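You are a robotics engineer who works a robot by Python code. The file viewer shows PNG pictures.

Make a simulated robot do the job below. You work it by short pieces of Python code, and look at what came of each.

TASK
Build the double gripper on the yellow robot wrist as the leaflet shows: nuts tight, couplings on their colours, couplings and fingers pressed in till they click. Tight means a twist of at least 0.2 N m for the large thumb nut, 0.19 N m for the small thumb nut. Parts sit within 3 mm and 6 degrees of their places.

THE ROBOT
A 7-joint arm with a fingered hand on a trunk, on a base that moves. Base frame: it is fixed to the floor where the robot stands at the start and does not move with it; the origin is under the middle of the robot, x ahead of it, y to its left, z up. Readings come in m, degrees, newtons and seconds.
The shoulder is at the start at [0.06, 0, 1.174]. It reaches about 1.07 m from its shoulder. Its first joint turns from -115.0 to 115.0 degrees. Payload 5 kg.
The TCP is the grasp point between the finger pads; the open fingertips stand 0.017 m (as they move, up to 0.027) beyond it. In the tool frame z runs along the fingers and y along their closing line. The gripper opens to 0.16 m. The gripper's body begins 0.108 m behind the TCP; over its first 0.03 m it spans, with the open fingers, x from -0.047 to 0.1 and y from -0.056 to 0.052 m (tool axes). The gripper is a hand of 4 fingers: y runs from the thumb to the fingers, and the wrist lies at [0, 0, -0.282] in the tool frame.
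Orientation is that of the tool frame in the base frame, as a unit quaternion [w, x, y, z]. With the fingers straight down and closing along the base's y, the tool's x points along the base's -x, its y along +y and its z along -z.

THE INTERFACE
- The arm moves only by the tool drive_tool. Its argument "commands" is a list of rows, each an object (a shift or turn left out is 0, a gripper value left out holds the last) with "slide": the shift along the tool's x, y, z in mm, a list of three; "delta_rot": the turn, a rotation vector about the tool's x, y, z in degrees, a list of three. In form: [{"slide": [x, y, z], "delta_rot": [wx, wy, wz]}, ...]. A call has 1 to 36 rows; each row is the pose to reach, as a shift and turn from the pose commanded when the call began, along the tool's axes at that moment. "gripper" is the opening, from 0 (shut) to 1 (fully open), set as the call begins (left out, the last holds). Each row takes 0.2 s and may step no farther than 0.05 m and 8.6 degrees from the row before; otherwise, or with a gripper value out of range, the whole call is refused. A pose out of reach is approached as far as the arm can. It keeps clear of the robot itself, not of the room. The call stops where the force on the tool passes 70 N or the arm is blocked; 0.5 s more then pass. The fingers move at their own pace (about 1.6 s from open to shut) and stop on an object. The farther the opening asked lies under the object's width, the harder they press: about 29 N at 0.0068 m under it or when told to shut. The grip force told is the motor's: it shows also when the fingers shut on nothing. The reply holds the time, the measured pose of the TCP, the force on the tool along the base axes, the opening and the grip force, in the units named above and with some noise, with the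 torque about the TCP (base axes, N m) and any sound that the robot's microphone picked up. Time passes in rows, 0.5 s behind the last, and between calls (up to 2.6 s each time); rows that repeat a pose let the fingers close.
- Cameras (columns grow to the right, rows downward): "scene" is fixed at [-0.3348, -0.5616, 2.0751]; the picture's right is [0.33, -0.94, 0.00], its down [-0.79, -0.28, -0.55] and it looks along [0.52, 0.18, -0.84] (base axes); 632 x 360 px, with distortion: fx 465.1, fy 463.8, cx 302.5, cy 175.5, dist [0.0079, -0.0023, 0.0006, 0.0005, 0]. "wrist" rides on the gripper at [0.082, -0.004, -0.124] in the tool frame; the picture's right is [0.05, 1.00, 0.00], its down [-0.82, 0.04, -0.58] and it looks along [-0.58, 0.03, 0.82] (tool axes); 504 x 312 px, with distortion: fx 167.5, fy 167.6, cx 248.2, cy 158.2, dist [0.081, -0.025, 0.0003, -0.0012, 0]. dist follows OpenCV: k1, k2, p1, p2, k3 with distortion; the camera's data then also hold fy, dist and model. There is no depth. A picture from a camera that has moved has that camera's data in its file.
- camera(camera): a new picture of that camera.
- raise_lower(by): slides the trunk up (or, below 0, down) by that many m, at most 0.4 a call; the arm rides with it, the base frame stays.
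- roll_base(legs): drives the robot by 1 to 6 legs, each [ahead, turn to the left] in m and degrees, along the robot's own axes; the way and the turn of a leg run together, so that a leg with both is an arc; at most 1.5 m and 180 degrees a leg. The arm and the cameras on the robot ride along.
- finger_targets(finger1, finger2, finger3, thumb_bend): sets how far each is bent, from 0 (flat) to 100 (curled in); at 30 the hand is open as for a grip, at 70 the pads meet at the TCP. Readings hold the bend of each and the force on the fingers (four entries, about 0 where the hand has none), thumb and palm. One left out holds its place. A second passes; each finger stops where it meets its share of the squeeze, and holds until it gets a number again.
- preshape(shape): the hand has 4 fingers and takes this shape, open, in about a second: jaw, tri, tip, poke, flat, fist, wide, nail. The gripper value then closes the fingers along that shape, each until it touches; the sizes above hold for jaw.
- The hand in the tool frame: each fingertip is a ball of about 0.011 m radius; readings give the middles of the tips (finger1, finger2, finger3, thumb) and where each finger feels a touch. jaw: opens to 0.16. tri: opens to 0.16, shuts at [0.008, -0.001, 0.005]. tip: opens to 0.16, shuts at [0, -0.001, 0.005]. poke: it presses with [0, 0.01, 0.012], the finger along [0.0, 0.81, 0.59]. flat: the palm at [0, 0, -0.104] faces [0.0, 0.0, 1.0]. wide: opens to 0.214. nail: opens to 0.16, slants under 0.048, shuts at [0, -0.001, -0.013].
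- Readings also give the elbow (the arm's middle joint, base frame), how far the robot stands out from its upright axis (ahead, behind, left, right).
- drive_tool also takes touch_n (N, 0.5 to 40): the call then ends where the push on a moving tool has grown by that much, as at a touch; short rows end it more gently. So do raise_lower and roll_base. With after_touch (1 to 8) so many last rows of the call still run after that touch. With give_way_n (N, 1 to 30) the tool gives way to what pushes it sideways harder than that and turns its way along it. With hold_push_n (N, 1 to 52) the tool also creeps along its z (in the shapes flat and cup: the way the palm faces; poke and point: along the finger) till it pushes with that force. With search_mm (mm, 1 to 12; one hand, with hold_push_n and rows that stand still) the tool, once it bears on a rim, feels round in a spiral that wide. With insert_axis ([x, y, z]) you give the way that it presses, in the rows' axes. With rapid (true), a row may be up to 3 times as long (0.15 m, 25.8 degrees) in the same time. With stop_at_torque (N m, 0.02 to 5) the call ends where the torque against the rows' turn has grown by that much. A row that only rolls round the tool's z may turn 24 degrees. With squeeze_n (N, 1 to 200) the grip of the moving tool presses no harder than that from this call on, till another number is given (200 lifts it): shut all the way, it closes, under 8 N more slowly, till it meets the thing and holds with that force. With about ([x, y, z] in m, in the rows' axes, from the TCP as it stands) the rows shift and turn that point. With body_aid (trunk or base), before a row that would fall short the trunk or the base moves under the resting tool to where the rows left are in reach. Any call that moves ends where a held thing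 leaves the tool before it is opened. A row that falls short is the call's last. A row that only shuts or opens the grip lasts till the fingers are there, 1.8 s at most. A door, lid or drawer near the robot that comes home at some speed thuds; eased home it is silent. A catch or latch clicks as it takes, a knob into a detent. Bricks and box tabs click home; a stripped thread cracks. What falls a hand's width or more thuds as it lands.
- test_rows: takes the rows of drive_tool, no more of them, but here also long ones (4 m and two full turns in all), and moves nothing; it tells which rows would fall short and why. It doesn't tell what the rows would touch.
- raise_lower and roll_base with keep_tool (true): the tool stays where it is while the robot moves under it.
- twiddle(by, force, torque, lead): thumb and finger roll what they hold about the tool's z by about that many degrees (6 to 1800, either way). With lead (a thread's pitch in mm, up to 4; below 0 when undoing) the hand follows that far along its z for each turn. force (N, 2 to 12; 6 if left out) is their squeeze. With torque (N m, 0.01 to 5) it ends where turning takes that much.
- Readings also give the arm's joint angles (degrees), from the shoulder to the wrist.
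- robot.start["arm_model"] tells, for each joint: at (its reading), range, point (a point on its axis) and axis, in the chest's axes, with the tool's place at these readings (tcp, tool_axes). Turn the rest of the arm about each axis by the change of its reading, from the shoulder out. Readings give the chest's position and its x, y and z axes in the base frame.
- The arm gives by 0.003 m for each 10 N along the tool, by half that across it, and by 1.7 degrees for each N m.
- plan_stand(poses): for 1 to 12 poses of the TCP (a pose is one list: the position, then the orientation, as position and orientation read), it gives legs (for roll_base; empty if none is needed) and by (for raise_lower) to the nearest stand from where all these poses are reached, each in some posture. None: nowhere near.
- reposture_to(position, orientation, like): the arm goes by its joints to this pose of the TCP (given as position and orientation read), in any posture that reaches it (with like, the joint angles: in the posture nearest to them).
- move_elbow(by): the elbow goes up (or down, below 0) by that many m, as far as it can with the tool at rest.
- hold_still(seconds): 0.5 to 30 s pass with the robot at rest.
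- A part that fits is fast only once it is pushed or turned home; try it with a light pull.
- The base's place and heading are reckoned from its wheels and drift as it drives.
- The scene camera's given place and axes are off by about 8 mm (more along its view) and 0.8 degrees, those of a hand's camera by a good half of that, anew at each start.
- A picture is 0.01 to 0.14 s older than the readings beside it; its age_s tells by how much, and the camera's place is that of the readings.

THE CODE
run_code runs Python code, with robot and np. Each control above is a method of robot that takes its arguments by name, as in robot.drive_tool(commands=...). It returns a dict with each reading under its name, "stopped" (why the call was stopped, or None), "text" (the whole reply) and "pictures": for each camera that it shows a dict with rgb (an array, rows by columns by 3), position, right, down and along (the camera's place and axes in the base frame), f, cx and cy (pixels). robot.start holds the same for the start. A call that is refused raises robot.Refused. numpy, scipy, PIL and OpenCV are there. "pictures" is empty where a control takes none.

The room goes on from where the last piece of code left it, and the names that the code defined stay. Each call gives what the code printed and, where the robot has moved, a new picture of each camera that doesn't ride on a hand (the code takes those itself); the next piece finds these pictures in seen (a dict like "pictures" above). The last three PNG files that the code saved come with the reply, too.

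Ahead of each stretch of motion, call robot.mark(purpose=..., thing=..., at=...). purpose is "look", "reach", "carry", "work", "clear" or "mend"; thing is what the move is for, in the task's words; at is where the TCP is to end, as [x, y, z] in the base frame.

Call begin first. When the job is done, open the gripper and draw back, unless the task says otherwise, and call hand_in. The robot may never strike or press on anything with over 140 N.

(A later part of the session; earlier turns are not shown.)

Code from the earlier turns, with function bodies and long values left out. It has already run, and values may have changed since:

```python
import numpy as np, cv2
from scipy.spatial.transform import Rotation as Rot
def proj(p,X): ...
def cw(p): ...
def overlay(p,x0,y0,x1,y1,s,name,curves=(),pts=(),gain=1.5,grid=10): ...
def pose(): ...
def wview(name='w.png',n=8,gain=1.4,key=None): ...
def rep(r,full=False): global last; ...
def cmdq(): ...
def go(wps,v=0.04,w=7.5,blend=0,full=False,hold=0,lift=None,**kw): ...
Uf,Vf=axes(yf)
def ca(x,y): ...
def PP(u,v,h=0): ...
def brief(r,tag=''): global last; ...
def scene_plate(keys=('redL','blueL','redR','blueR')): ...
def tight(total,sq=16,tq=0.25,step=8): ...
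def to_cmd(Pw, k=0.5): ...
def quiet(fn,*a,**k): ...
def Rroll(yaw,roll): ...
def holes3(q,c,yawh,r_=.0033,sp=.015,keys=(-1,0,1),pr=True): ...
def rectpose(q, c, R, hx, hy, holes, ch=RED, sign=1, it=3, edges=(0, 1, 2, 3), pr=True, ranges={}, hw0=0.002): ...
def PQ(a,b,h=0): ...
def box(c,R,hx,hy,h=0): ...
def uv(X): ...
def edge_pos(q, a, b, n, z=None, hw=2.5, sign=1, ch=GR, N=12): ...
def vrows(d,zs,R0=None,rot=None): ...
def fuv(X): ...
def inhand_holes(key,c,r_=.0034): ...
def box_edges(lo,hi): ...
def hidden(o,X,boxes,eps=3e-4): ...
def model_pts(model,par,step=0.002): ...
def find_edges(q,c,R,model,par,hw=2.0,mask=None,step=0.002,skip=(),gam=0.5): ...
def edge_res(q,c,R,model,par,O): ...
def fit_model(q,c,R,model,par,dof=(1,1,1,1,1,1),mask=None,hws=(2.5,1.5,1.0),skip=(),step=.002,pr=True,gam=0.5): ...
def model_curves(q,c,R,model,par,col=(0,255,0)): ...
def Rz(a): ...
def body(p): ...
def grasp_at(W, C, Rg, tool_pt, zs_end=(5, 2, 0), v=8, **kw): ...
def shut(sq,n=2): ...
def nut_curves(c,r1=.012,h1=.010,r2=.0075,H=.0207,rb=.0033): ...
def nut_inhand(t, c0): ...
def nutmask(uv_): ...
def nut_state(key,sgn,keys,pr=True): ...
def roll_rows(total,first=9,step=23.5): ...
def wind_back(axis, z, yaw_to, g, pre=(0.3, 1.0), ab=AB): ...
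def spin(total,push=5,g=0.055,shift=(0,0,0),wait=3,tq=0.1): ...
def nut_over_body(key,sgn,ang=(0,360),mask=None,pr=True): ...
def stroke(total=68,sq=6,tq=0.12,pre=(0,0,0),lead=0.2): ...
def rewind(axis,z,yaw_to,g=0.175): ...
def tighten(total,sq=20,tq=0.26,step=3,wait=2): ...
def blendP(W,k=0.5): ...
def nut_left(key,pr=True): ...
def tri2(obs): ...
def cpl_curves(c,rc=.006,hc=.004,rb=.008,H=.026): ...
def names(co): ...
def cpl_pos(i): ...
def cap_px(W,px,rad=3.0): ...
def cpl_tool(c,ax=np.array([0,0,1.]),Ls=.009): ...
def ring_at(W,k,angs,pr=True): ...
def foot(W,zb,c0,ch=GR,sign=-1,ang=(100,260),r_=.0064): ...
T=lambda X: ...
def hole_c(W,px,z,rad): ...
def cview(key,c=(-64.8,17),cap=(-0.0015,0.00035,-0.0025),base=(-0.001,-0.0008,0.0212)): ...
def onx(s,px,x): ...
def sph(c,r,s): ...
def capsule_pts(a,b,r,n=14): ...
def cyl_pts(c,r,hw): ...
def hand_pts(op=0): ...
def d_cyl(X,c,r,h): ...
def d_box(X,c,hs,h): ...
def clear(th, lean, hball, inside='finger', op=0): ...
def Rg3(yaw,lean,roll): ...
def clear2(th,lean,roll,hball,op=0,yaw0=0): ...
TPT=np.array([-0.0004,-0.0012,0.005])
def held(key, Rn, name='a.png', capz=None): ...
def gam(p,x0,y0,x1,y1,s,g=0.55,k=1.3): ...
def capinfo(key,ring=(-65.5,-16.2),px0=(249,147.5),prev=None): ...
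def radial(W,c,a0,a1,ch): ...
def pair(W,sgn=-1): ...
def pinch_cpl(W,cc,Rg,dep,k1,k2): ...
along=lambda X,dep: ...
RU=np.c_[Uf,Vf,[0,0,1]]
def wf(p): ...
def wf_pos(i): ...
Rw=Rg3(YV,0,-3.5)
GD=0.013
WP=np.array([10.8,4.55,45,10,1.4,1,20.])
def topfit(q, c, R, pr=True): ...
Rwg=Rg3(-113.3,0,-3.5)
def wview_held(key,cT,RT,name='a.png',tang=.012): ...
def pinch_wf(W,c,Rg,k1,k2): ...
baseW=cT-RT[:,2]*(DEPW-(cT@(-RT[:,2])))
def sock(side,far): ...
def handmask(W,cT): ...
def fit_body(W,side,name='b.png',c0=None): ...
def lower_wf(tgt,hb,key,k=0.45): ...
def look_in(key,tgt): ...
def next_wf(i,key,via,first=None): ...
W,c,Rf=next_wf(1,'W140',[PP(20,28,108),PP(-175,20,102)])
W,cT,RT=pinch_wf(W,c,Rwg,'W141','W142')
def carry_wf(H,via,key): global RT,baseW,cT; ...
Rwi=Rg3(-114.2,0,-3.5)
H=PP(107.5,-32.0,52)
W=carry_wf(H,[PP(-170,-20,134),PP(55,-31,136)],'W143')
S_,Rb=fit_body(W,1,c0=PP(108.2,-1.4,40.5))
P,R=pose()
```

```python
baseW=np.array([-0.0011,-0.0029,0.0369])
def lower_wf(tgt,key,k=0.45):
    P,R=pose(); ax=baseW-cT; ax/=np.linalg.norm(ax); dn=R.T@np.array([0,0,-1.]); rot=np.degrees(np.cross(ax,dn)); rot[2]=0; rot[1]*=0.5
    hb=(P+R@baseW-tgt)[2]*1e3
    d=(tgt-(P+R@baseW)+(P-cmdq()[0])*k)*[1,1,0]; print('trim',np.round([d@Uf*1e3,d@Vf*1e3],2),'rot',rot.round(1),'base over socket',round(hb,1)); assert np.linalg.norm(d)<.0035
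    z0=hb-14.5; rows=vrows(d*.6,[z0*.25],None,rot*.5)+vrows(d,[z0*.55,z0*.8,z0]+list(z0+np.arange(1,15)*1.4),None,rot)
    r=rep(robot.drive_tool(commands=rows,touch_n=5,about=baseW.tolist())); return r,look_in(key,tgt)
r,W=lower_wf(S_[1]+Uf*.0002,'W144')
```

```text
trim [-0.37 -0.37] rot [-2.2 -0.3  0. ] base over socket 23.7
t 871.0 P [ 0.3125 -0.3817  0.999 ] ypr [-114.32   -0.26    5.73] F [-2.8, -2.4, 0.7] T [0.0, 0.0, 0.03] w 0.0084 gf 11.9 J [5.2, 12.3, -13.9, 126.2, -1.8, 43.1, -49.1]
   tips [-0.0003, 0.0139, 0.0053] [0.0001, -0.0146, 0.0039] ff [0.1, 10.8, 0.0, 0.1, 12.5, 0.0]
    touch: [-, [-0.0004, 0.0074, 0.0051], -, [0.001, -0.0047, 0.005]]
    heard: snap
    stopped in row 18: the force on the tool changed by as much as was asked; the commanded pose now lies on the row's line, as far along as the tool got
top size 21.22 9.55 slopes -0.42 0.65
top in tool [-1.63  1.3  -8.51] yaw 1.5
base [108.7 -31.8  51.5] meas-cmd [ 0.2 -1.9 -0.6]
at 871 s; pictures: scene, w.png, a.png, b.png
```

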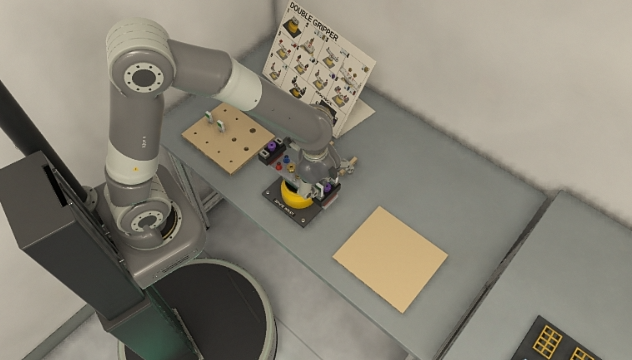

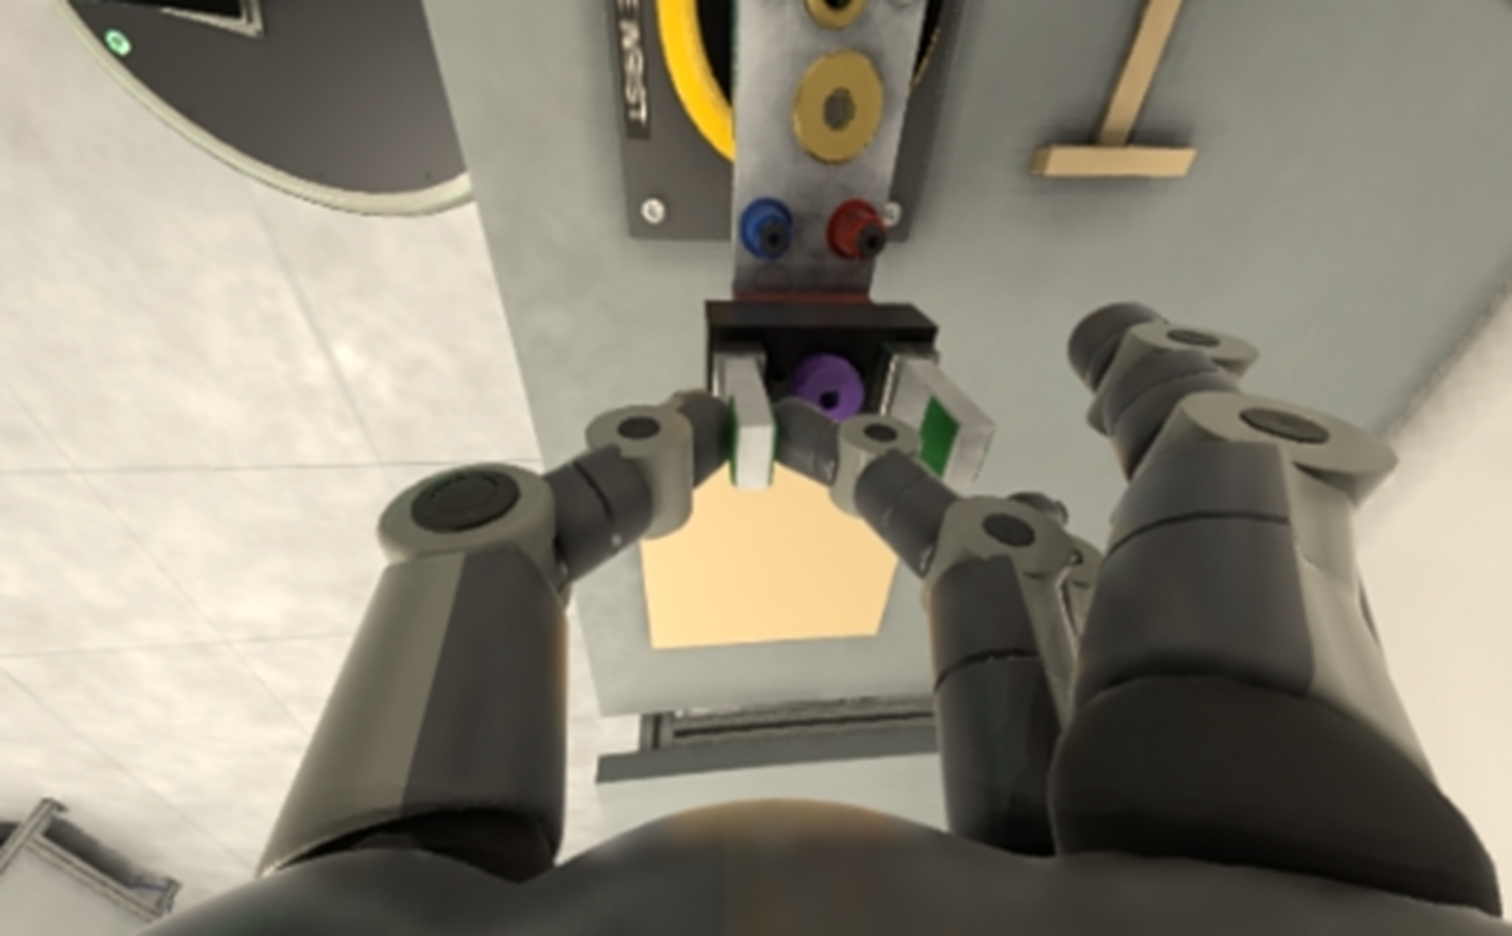

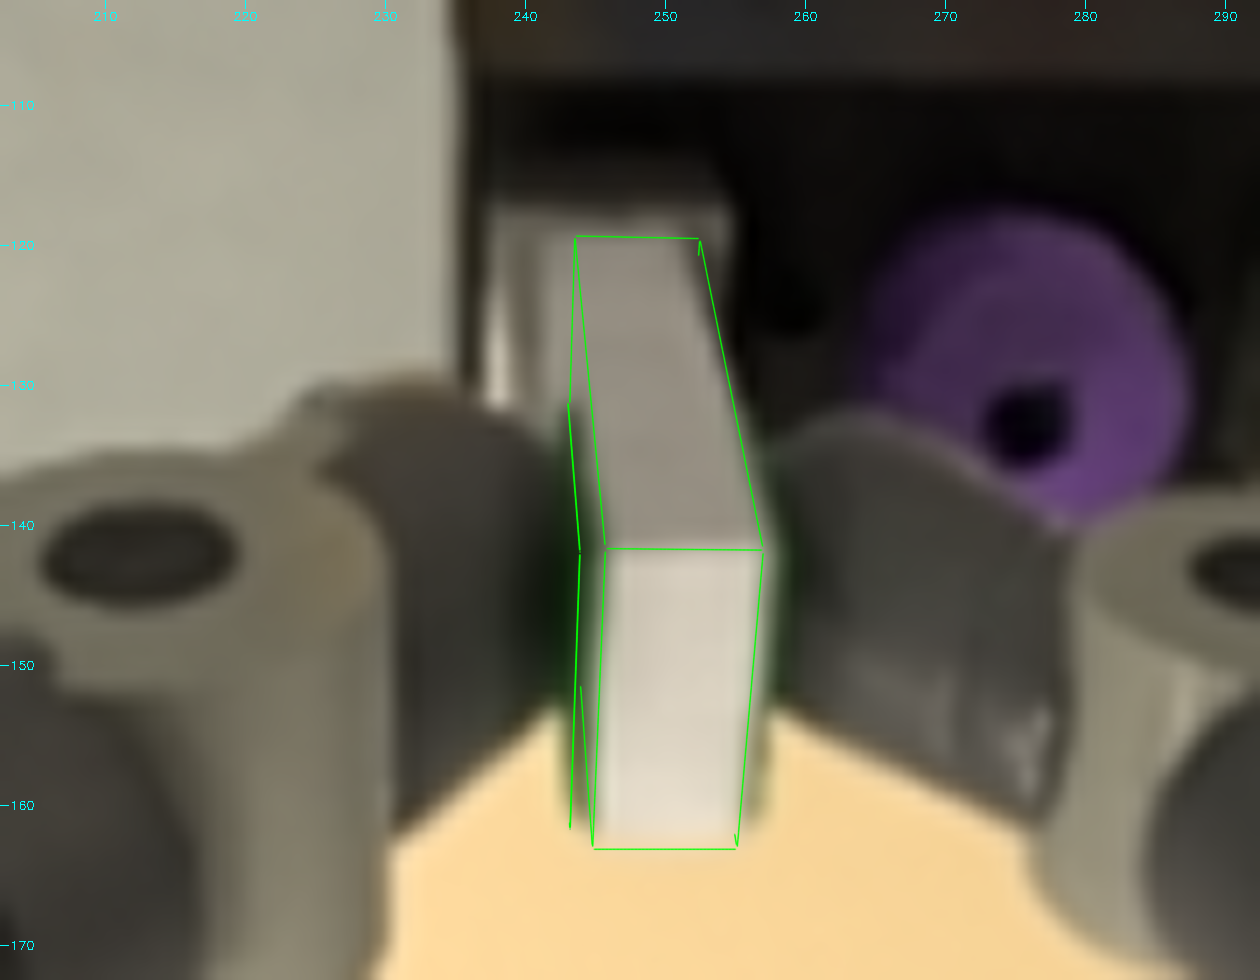

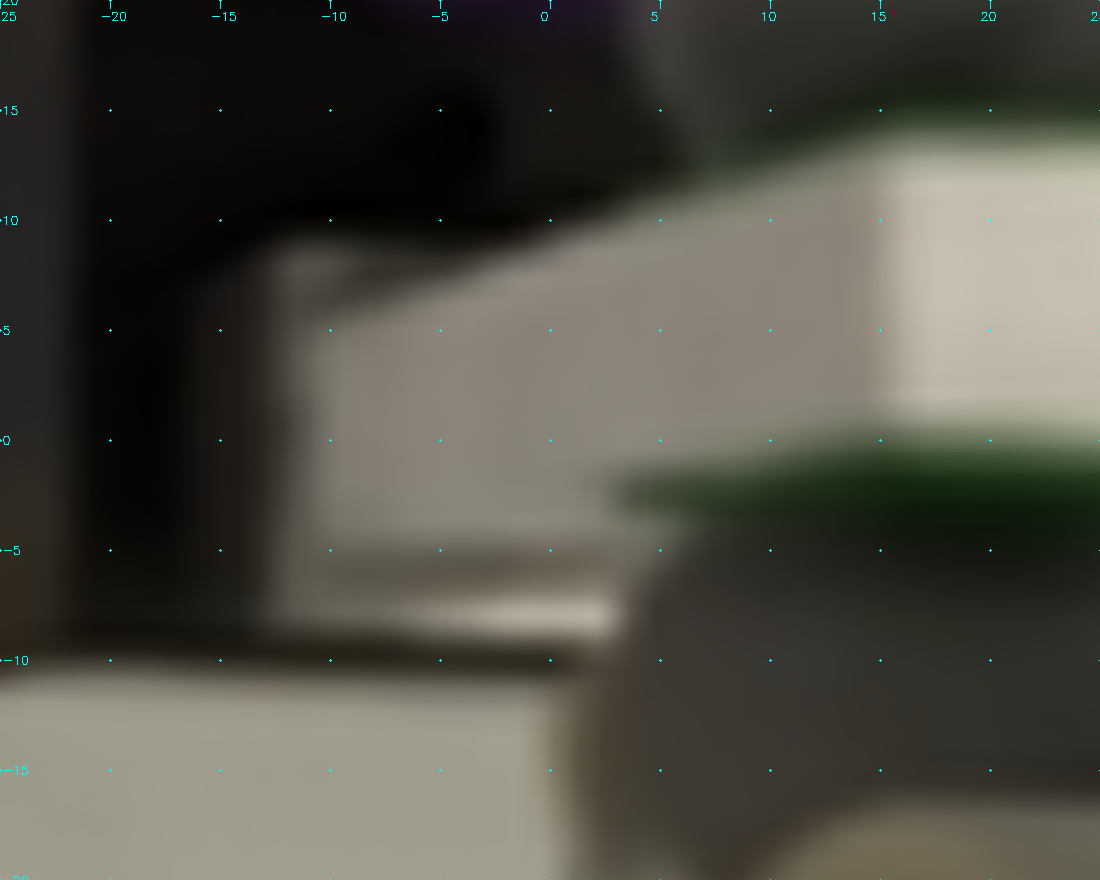

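```python
def pull(up=2.2):
    robot.mark(purpose='work',thing='white finger',at=cmdq()[0].round(4).tolist())
    r=rep(robot.drive_tool(commands=vrows(np.zeros(3),[-up*.6,-up,-up,-up]))); return r['mean force'][2]<-2.5
if pull():
    W,c,Rf=next_wf(2,'W145',[PP(20,-28,108),PP(-175,-10,102)])
```

```text
t 871.9 P [ 0.3125 -0.3812  0.9995] ypr [-114.2    -0.2     5.69] F [-0.5, -3.0, -7.3] T [-0.03, 0.02, -0.03] w 0.0082 gf 11.9 J [5.3, 12.1, -13.9, 126.3, -1.9, 43.3, -49.2]
   tips [-0.0003, 0.0139, 0.0053] [0.0001, -0.0146, 0.0039] ff [0.0, 10.3, 0.0, 0.1, 9.7, 0.0]
    mean force: [0.03, -2.18, -7.09]
    touch: [-, [0.0006, 0.0075, 0.0051], -, [0.0001, -0.0047, 0.0054]]
 t 873.0 [ 0.3132 -0.3804  1.0013] yaw -114.16 F [0.8, 0.5, 0.8] T [-0.02, 0.02, -0.02] w 0.0276 ff 0.0 0.0 J 5.2 -13.9 -49.2  []
t 877.0 P [0.5431 0.0396 0.8774] ypr [-1.1353e+02  3.0000e-02  3.4300e+00] F [-0.7, 0.2, 0.5] T [0.02, 0.01, -0.02] w 0.028 gf 0.1 J [-42.4, 34.0, 4.1, 114.9, -17.1, 33.1, 32.0]
   tips [0.0, 0.0242, 0.0057] [0.0, -0.0256, 0.0037] ff [0.1, 0.0, 0.1, 0.1, 0.1, 0.0]
    err to target (mm) [-0.1  0.9 -1.6]
top size 21.57 9.46 slopes -0.25 0.27
[-370.    11.4  861. ] yaw -0.0
at 877 s; pictures: scene, w.png, a.png
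```

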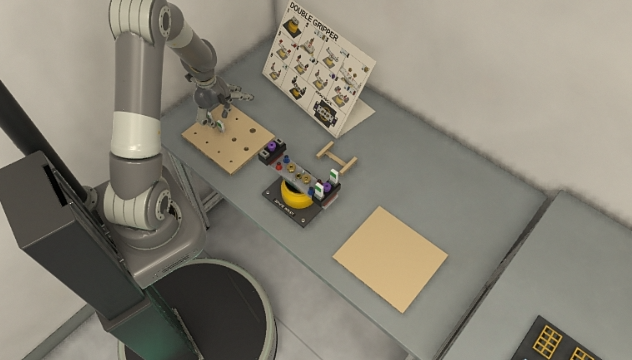

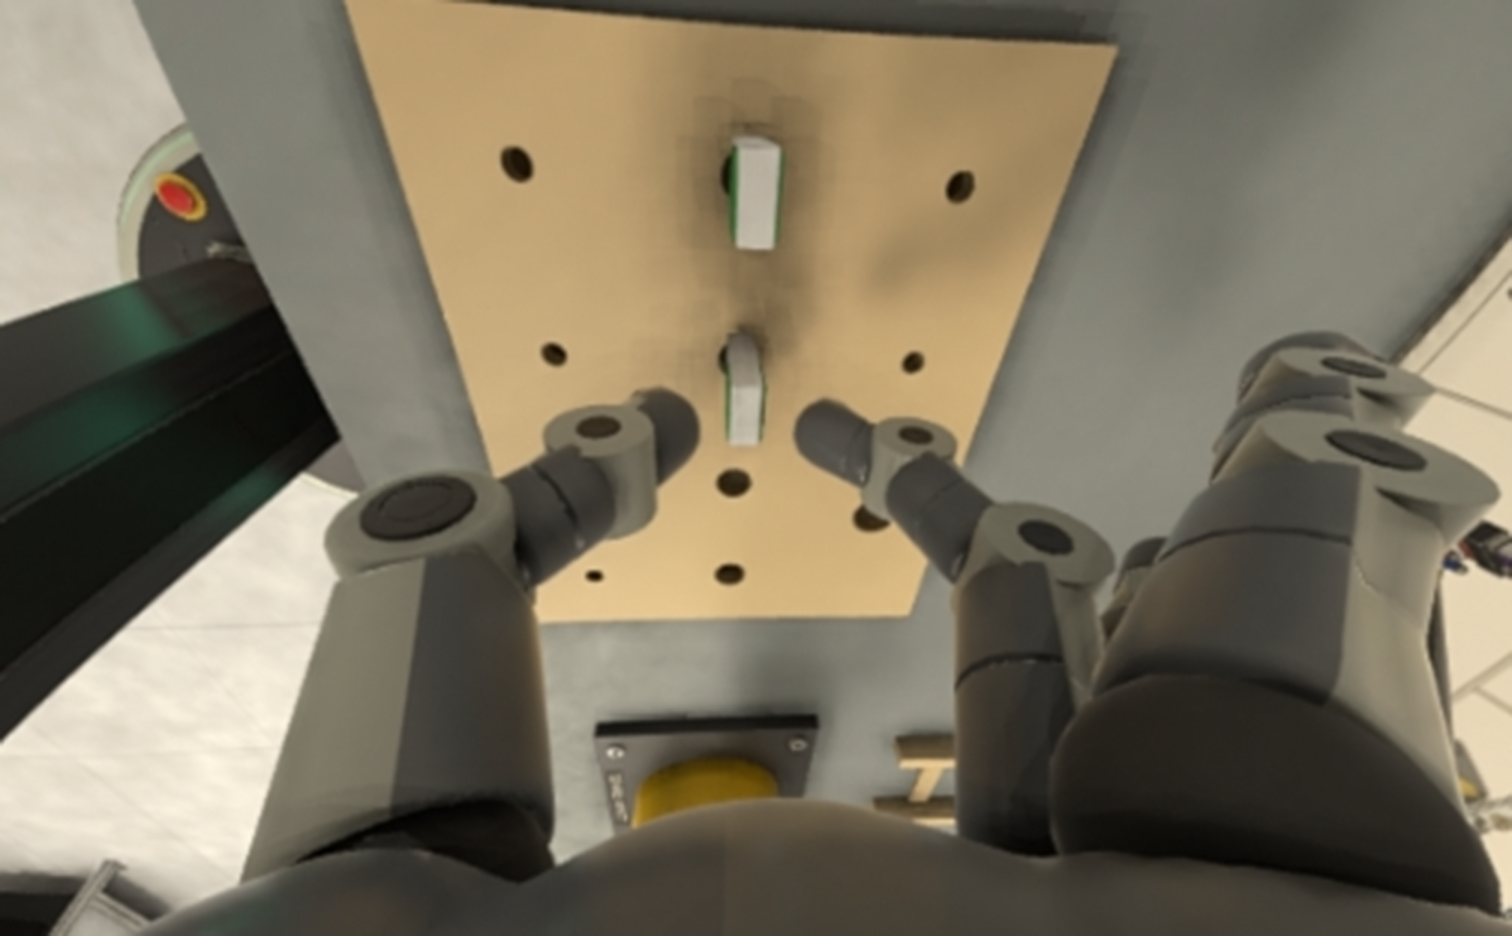

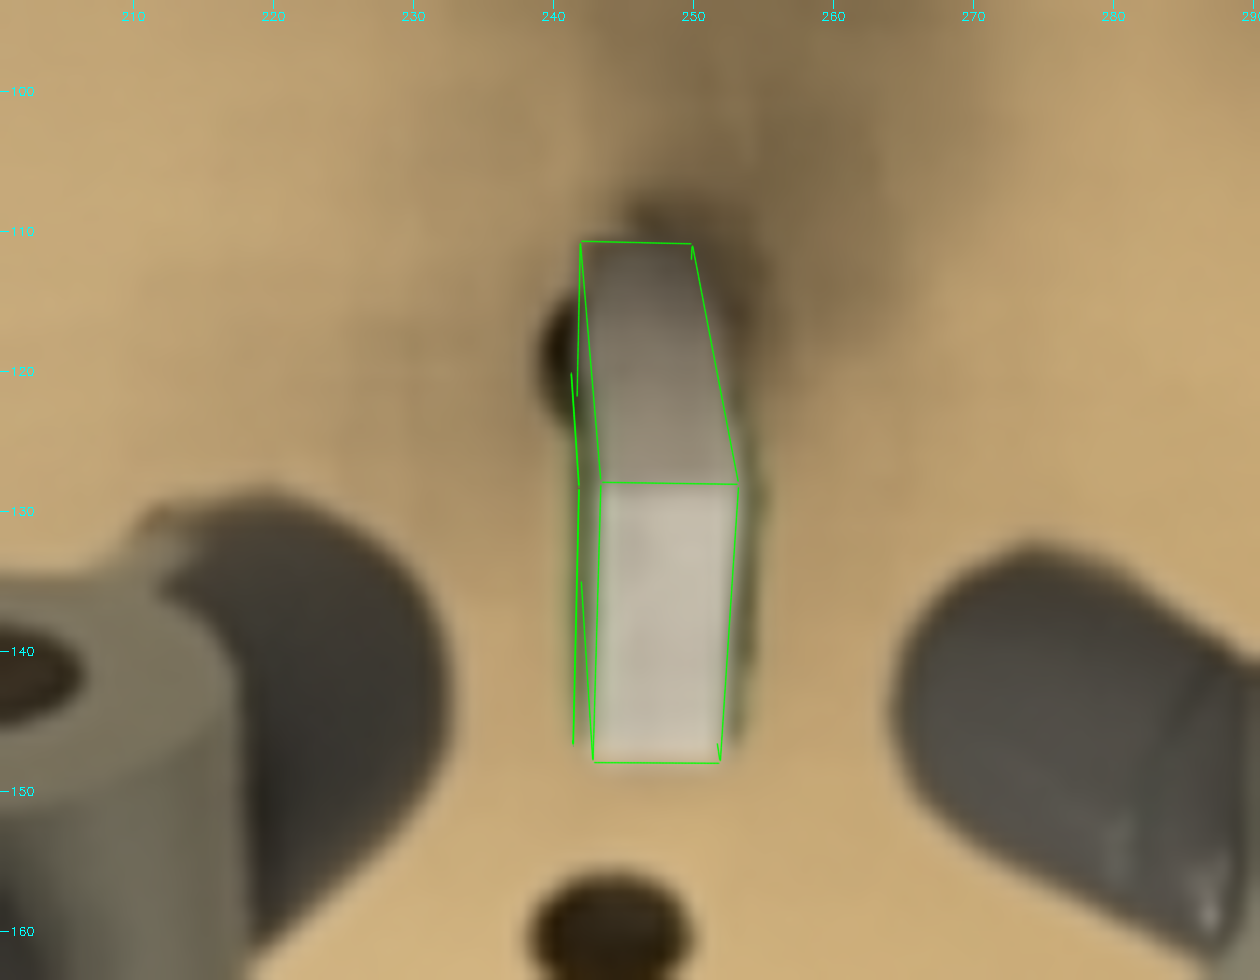

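```python
W,cT,RT=pinch_wf(W,c,Rwg,'W146','W147')
assert 0.006<last['grip_width']<0.0105 and last['finger forces'][1]>5
H=PP(-107.3,31.6,52)
W=carry_wf(H,[PP(-170,29,128)],'W148')
S_,Rb=fit_body(W,-1,c0=PP(-107.5,0.9,40.5))
P,R=pose(); print('base',uv(P+R@baseW).round(2),'meas-cmd',((P-cmdq()[0])*1e3).round(1))
```

```text
shift [ 0.4 -0.9  0. ] down 24.7 rot [ 0.2  0.1 -0. ]
t 878.6 P [0.5436 0.038  0.8537] ypr [-113.48    0.12    3.54] F [-0.8, -0.5, 0.6] T [0.02, 0.01, -0.01] w 0.0237 gf 0.2 J [-42.5, 36.9, 3.6, 114.8, -16.7, 29.7, 33.2]
   tips [-0.0006, 0.0217, 0.0059] [0.0001, -0.0244, 0.0044] ff [0.0, 0.0, 0.0, 0.0, 0.0, 0.0]
top size 21.0 9.85 slopes -0.32 0.38
error in tool [-0.1 -0.7  0.5]
t 880.5 P [0.5437 0.0382 0.8533] ypr [-113.48    0.12    3.54] F [0.4, -0.3, 0.3] T [-0.02, 0.0, 0.01] w 0.0093 gf 11.6 J [-42.6, 36.9, 3.6, 114.8, -16.7, 29.7, 33.2]
   tips [0.0004, 0.0139, 0.0061] [0.0002, -0.0161, 0.0028] ff [0.0, 10.4, 0.0, 0.1, 10.5, 0.0]
    mean force: [0.03, 0.13, 0.24]
    touch: [-, [-0.0002, 0.0058, 0.0049], -, [-0.0002, -0.0063, 0.0041]]
top size 21.04 9.64 slopes -0.3 0.34
top in tool [-1.31  0.33 -7.65] yaw -2.9
base in tool [-1.4 -2.5 37.6]
t 884.1 P [ 0.4589 -0.2093  1.0262] ypr [-1.1434e+02 -3.0000e-02  3.1800e+00] F [0.2, -0.2, -0.3] T [0.01, 0.0, 0.04] w 0.0093 gf 11.9 J [-14.0, 11.5, -0.9, 121.7, -13.2, 50.9, -12.3]
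   tips [0.0004, 0.0139, 0.0061] [0.0002, -0.0161, 0.0028] ff [0.1, 10.3, 0.1, 0.0, 10.3, 0.1]
    touch: [-, [0.0002, 0.0065, 0.0051], -, [-0.0006, -0.0061, 0.0039]]
    err to target (mm) [ 1.4 -0.2  0.1]
top size 21.84 9.8 slopes -0.07 0.06
top in tool [-1.88  0.53 -7.64] yaw 1.0
   model [ 428.3 -198.2  948. ] turn [-0.01  0.39 -0.42] n 199 med 0.13
sockets far [-106.47   31.35   49.46] near [-107.51  -30.1    49.47] yaw -0.97
base [-107.63   32.79   78.1 ] meas-cmd [1.7 0.2 0.2]
at 884 s; pictures: scene, w.png, a.png, b.png
```

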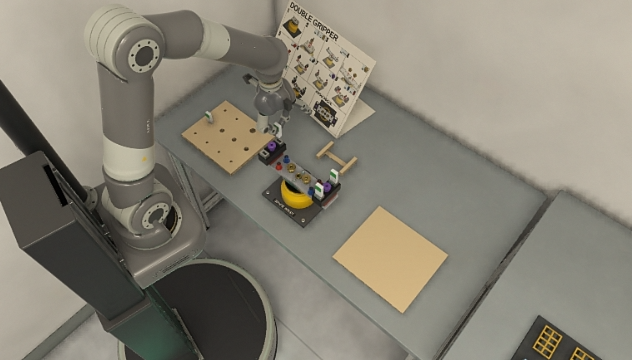

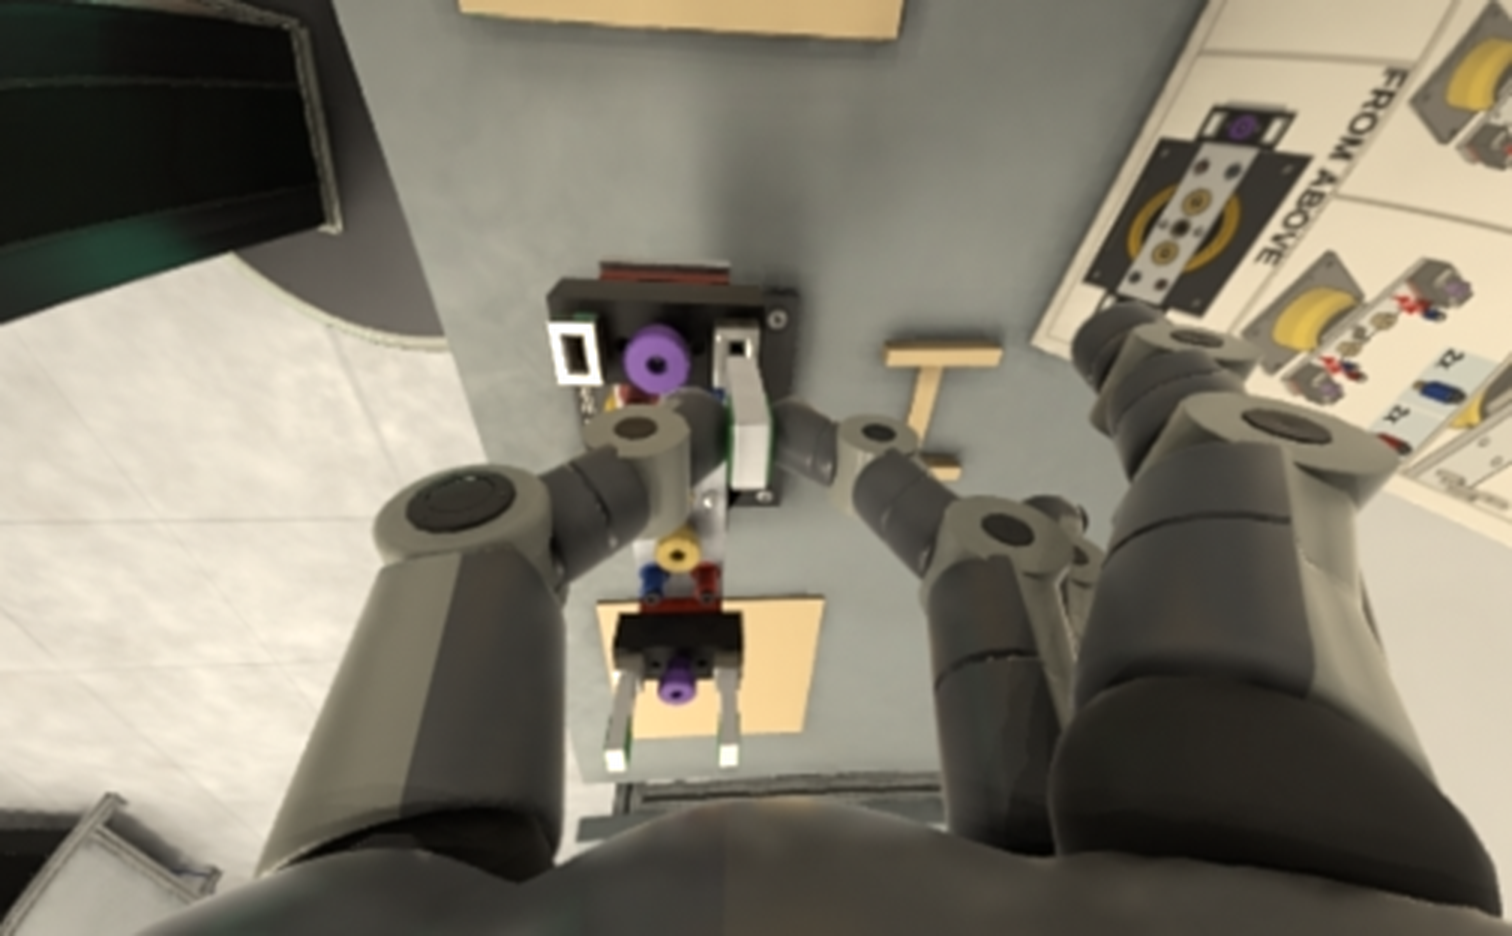

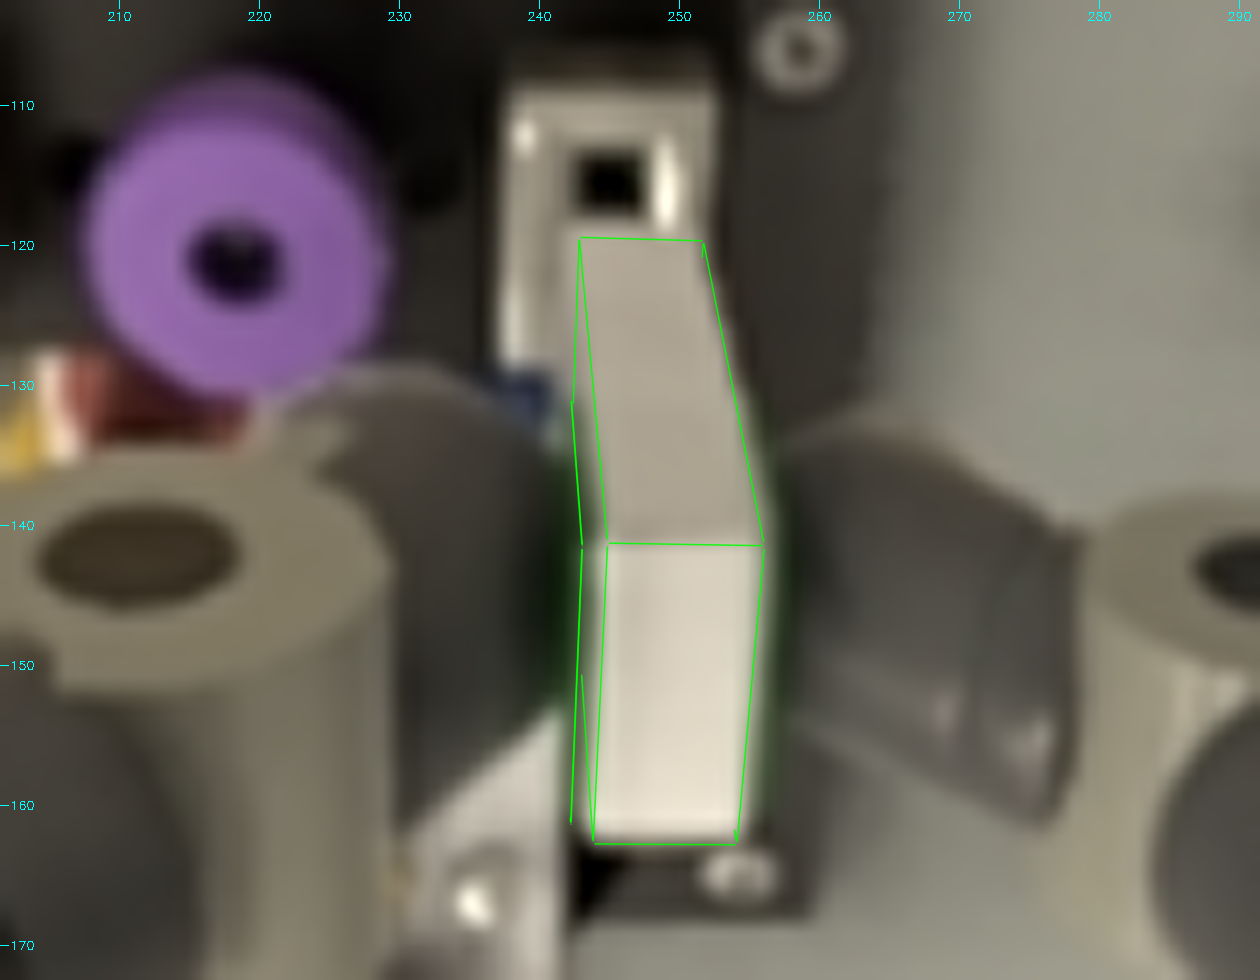

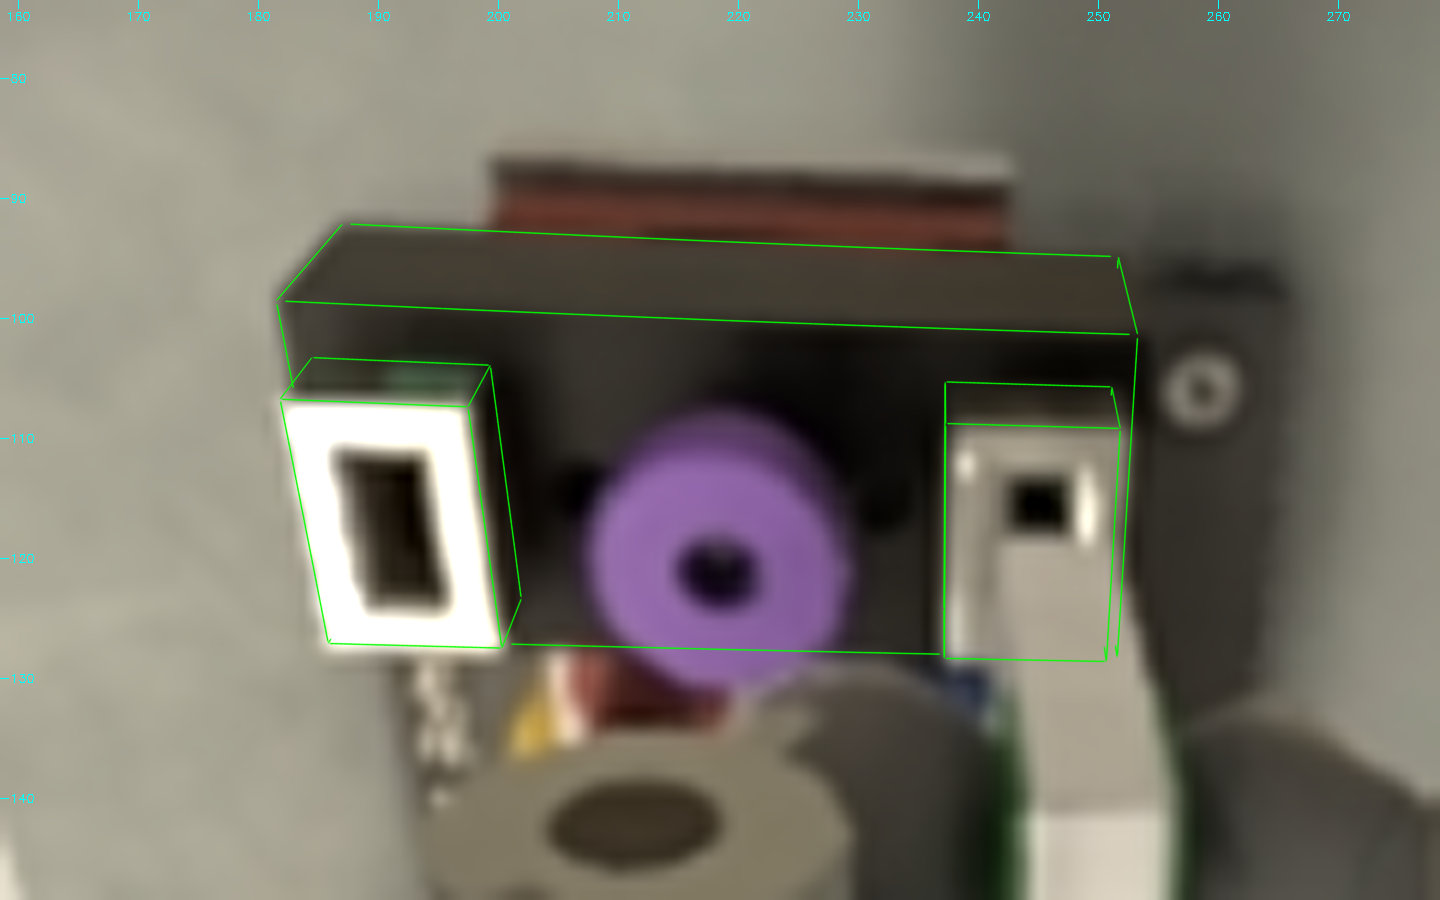

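```python
baseW=np.array([-0.0014,-0.0028,0.0376])
r,W=lower_wf(PP(-107.4,31.5,52),'W149')
```

```text
trim [-0.14 -0.26] rot [-1.  -0.3  0. ] base over socket 26.0
t 887.0 P [ 0.457  -0.2082  1.0097] ypr [-1.1434e+02 -8.0000e-02  4.6200e+00] F [0.5, 0.0, 1.1] T [0.0, 0.0, 0.05] w 0.0101 gf 11.7 J [-14.1, 12.3, -0.8, 123.9, -11.9, 45.6, -10.5]
   tips [-0.0005, 0.0143, 0.0052] [0.0, -0.0166, 0.0031] ff [0.0, 11.5, 0.0, 0.0, 11.6, 0.0]
    touch: [-, [-0.0004, 0.0058, 0.0043], -, [-0.0004, -0.0059, 0.0039]]
    stopped in row 12: the force on the tool changed by as much as was asked; the commanded pose now lies on the row's line, as far along as the tool got
top size 21.7 9.86 slopes -0.06 0.09
top in tool [-1.98  0.59 -7.63] yaw 0.9
base [-107.8   31.2   61.5] meas-cmd [ 0.2 -0.1  1. ]
at 887 s; pictures: scene, w.png, a.png, b.png
```

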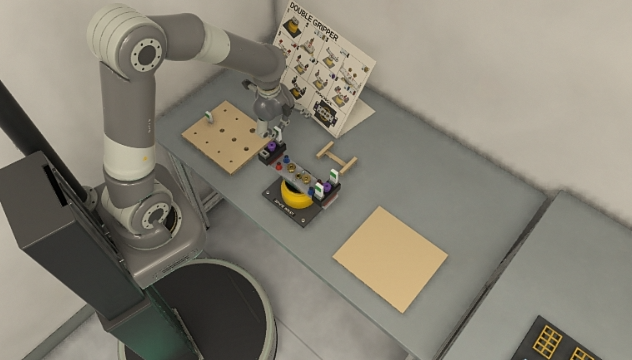

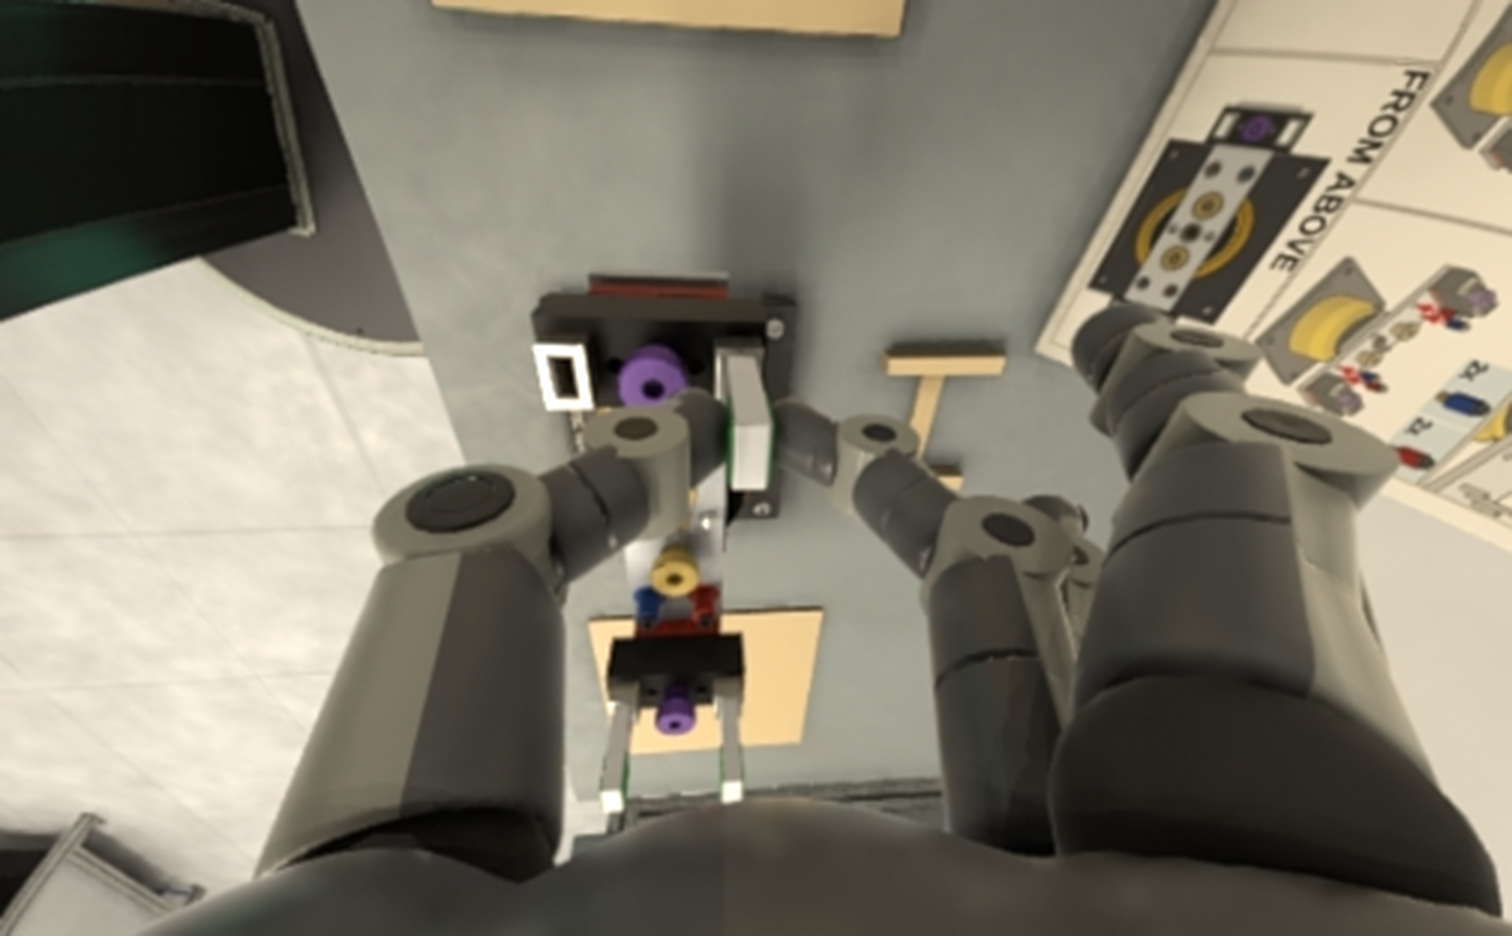

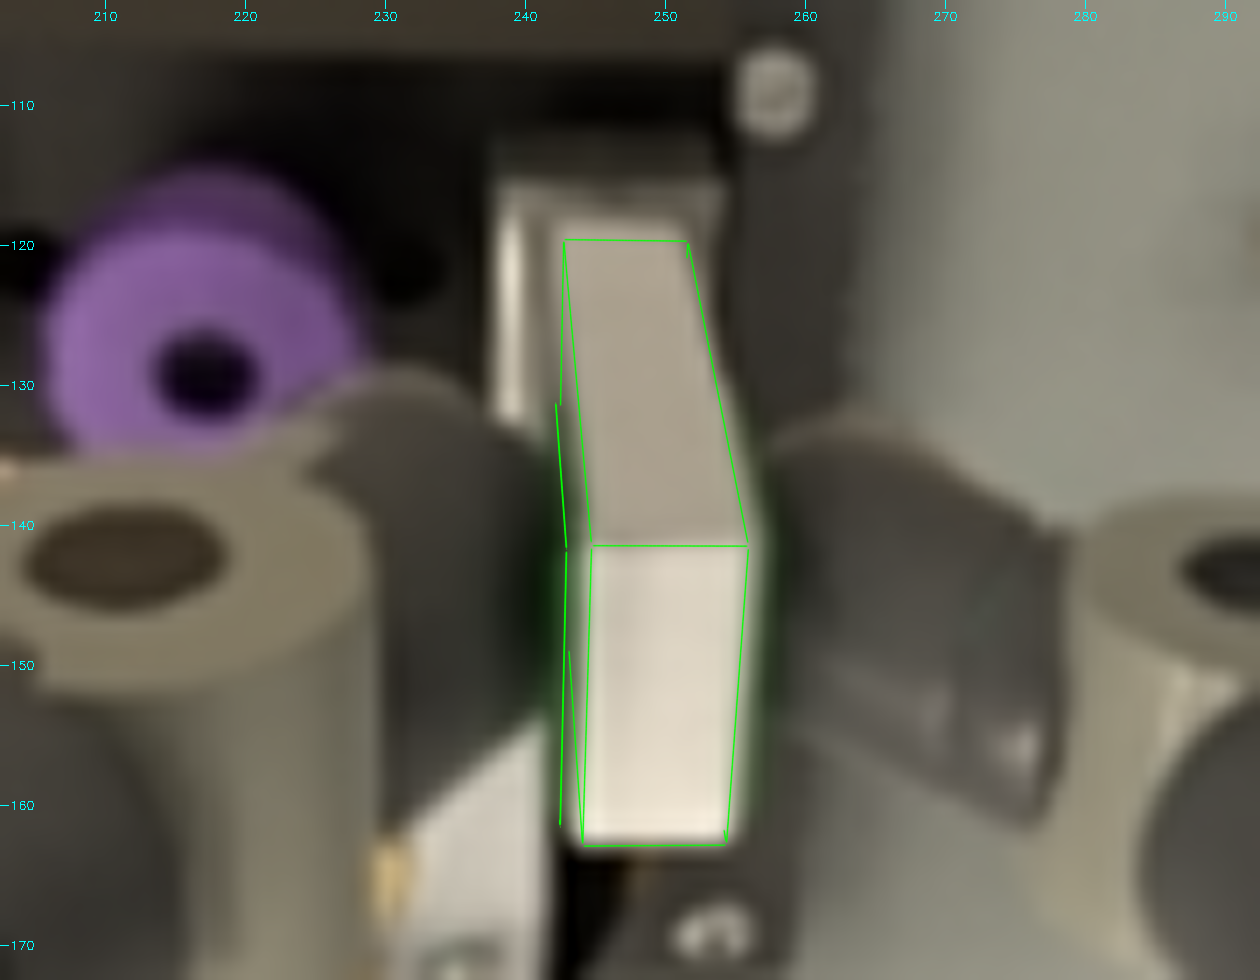

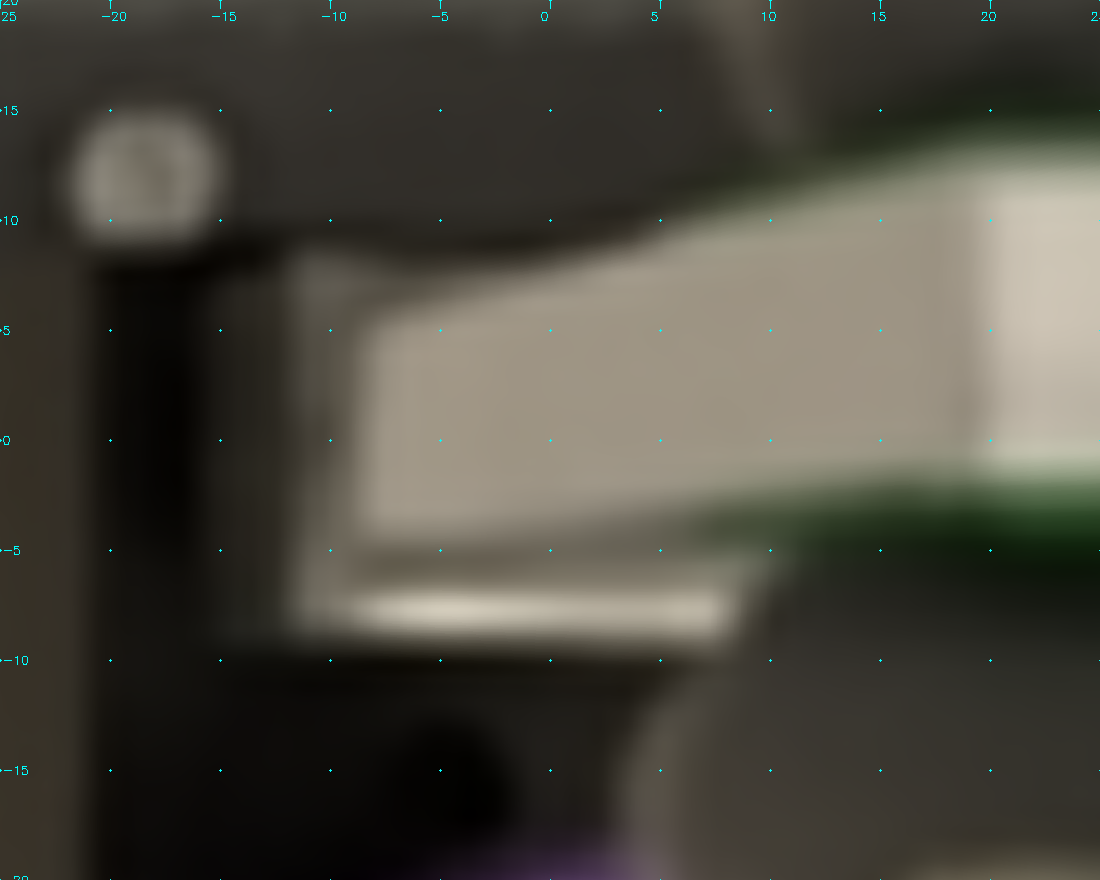

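```python
d=Uf*0.0021
r=rep(robot.drive_tool(commands=vrows(d*.5,[-0.8])+vrows(d,[-0.5]+list(np.arange(1,12)*1.4)),touch_n=5))
W=look_in('W150',PP(-106.2,31.3,52))
```

```text
t 889.8 P [ 0.4568 -0.2101  0.9991] ypr [-1.1429e+02 -4.0000e-02  4.5900e+00] F [-0.2, 0.2, 1.4] T [0.0, 0.0, -0.03] w 0.0102 gf 12.3 J [-13.8, 13.3, -0.9, 124.3, -11.4, 43.9, -10.4]
   tips [-0.0005, 0.0143, 0.0052] [0.0, -0.0166, 0.0031] ff [0.0, 11.3, 0.0, 0.0, 11.8, 0.1]
    touch: [-, [0.0002, 0.006, 0.0043], -, [-0.0003, -0.0059, 0.0037]]
    heard: snap
    stopped in row 12: the force on the tool changed by as much as was asked; the commanded pose now lies on the row's line, as far along as the tool got
top size 21.42 9.9 slopes -0.03 0.06
top in tool [-2.11  0.57 -7.64] yaw 0.2
base [-106.    31.7   50.9] meas-cmd [0.5 0.6 0. ]
at 890 s; pictures: scene, w.png, a.png, b.png
```

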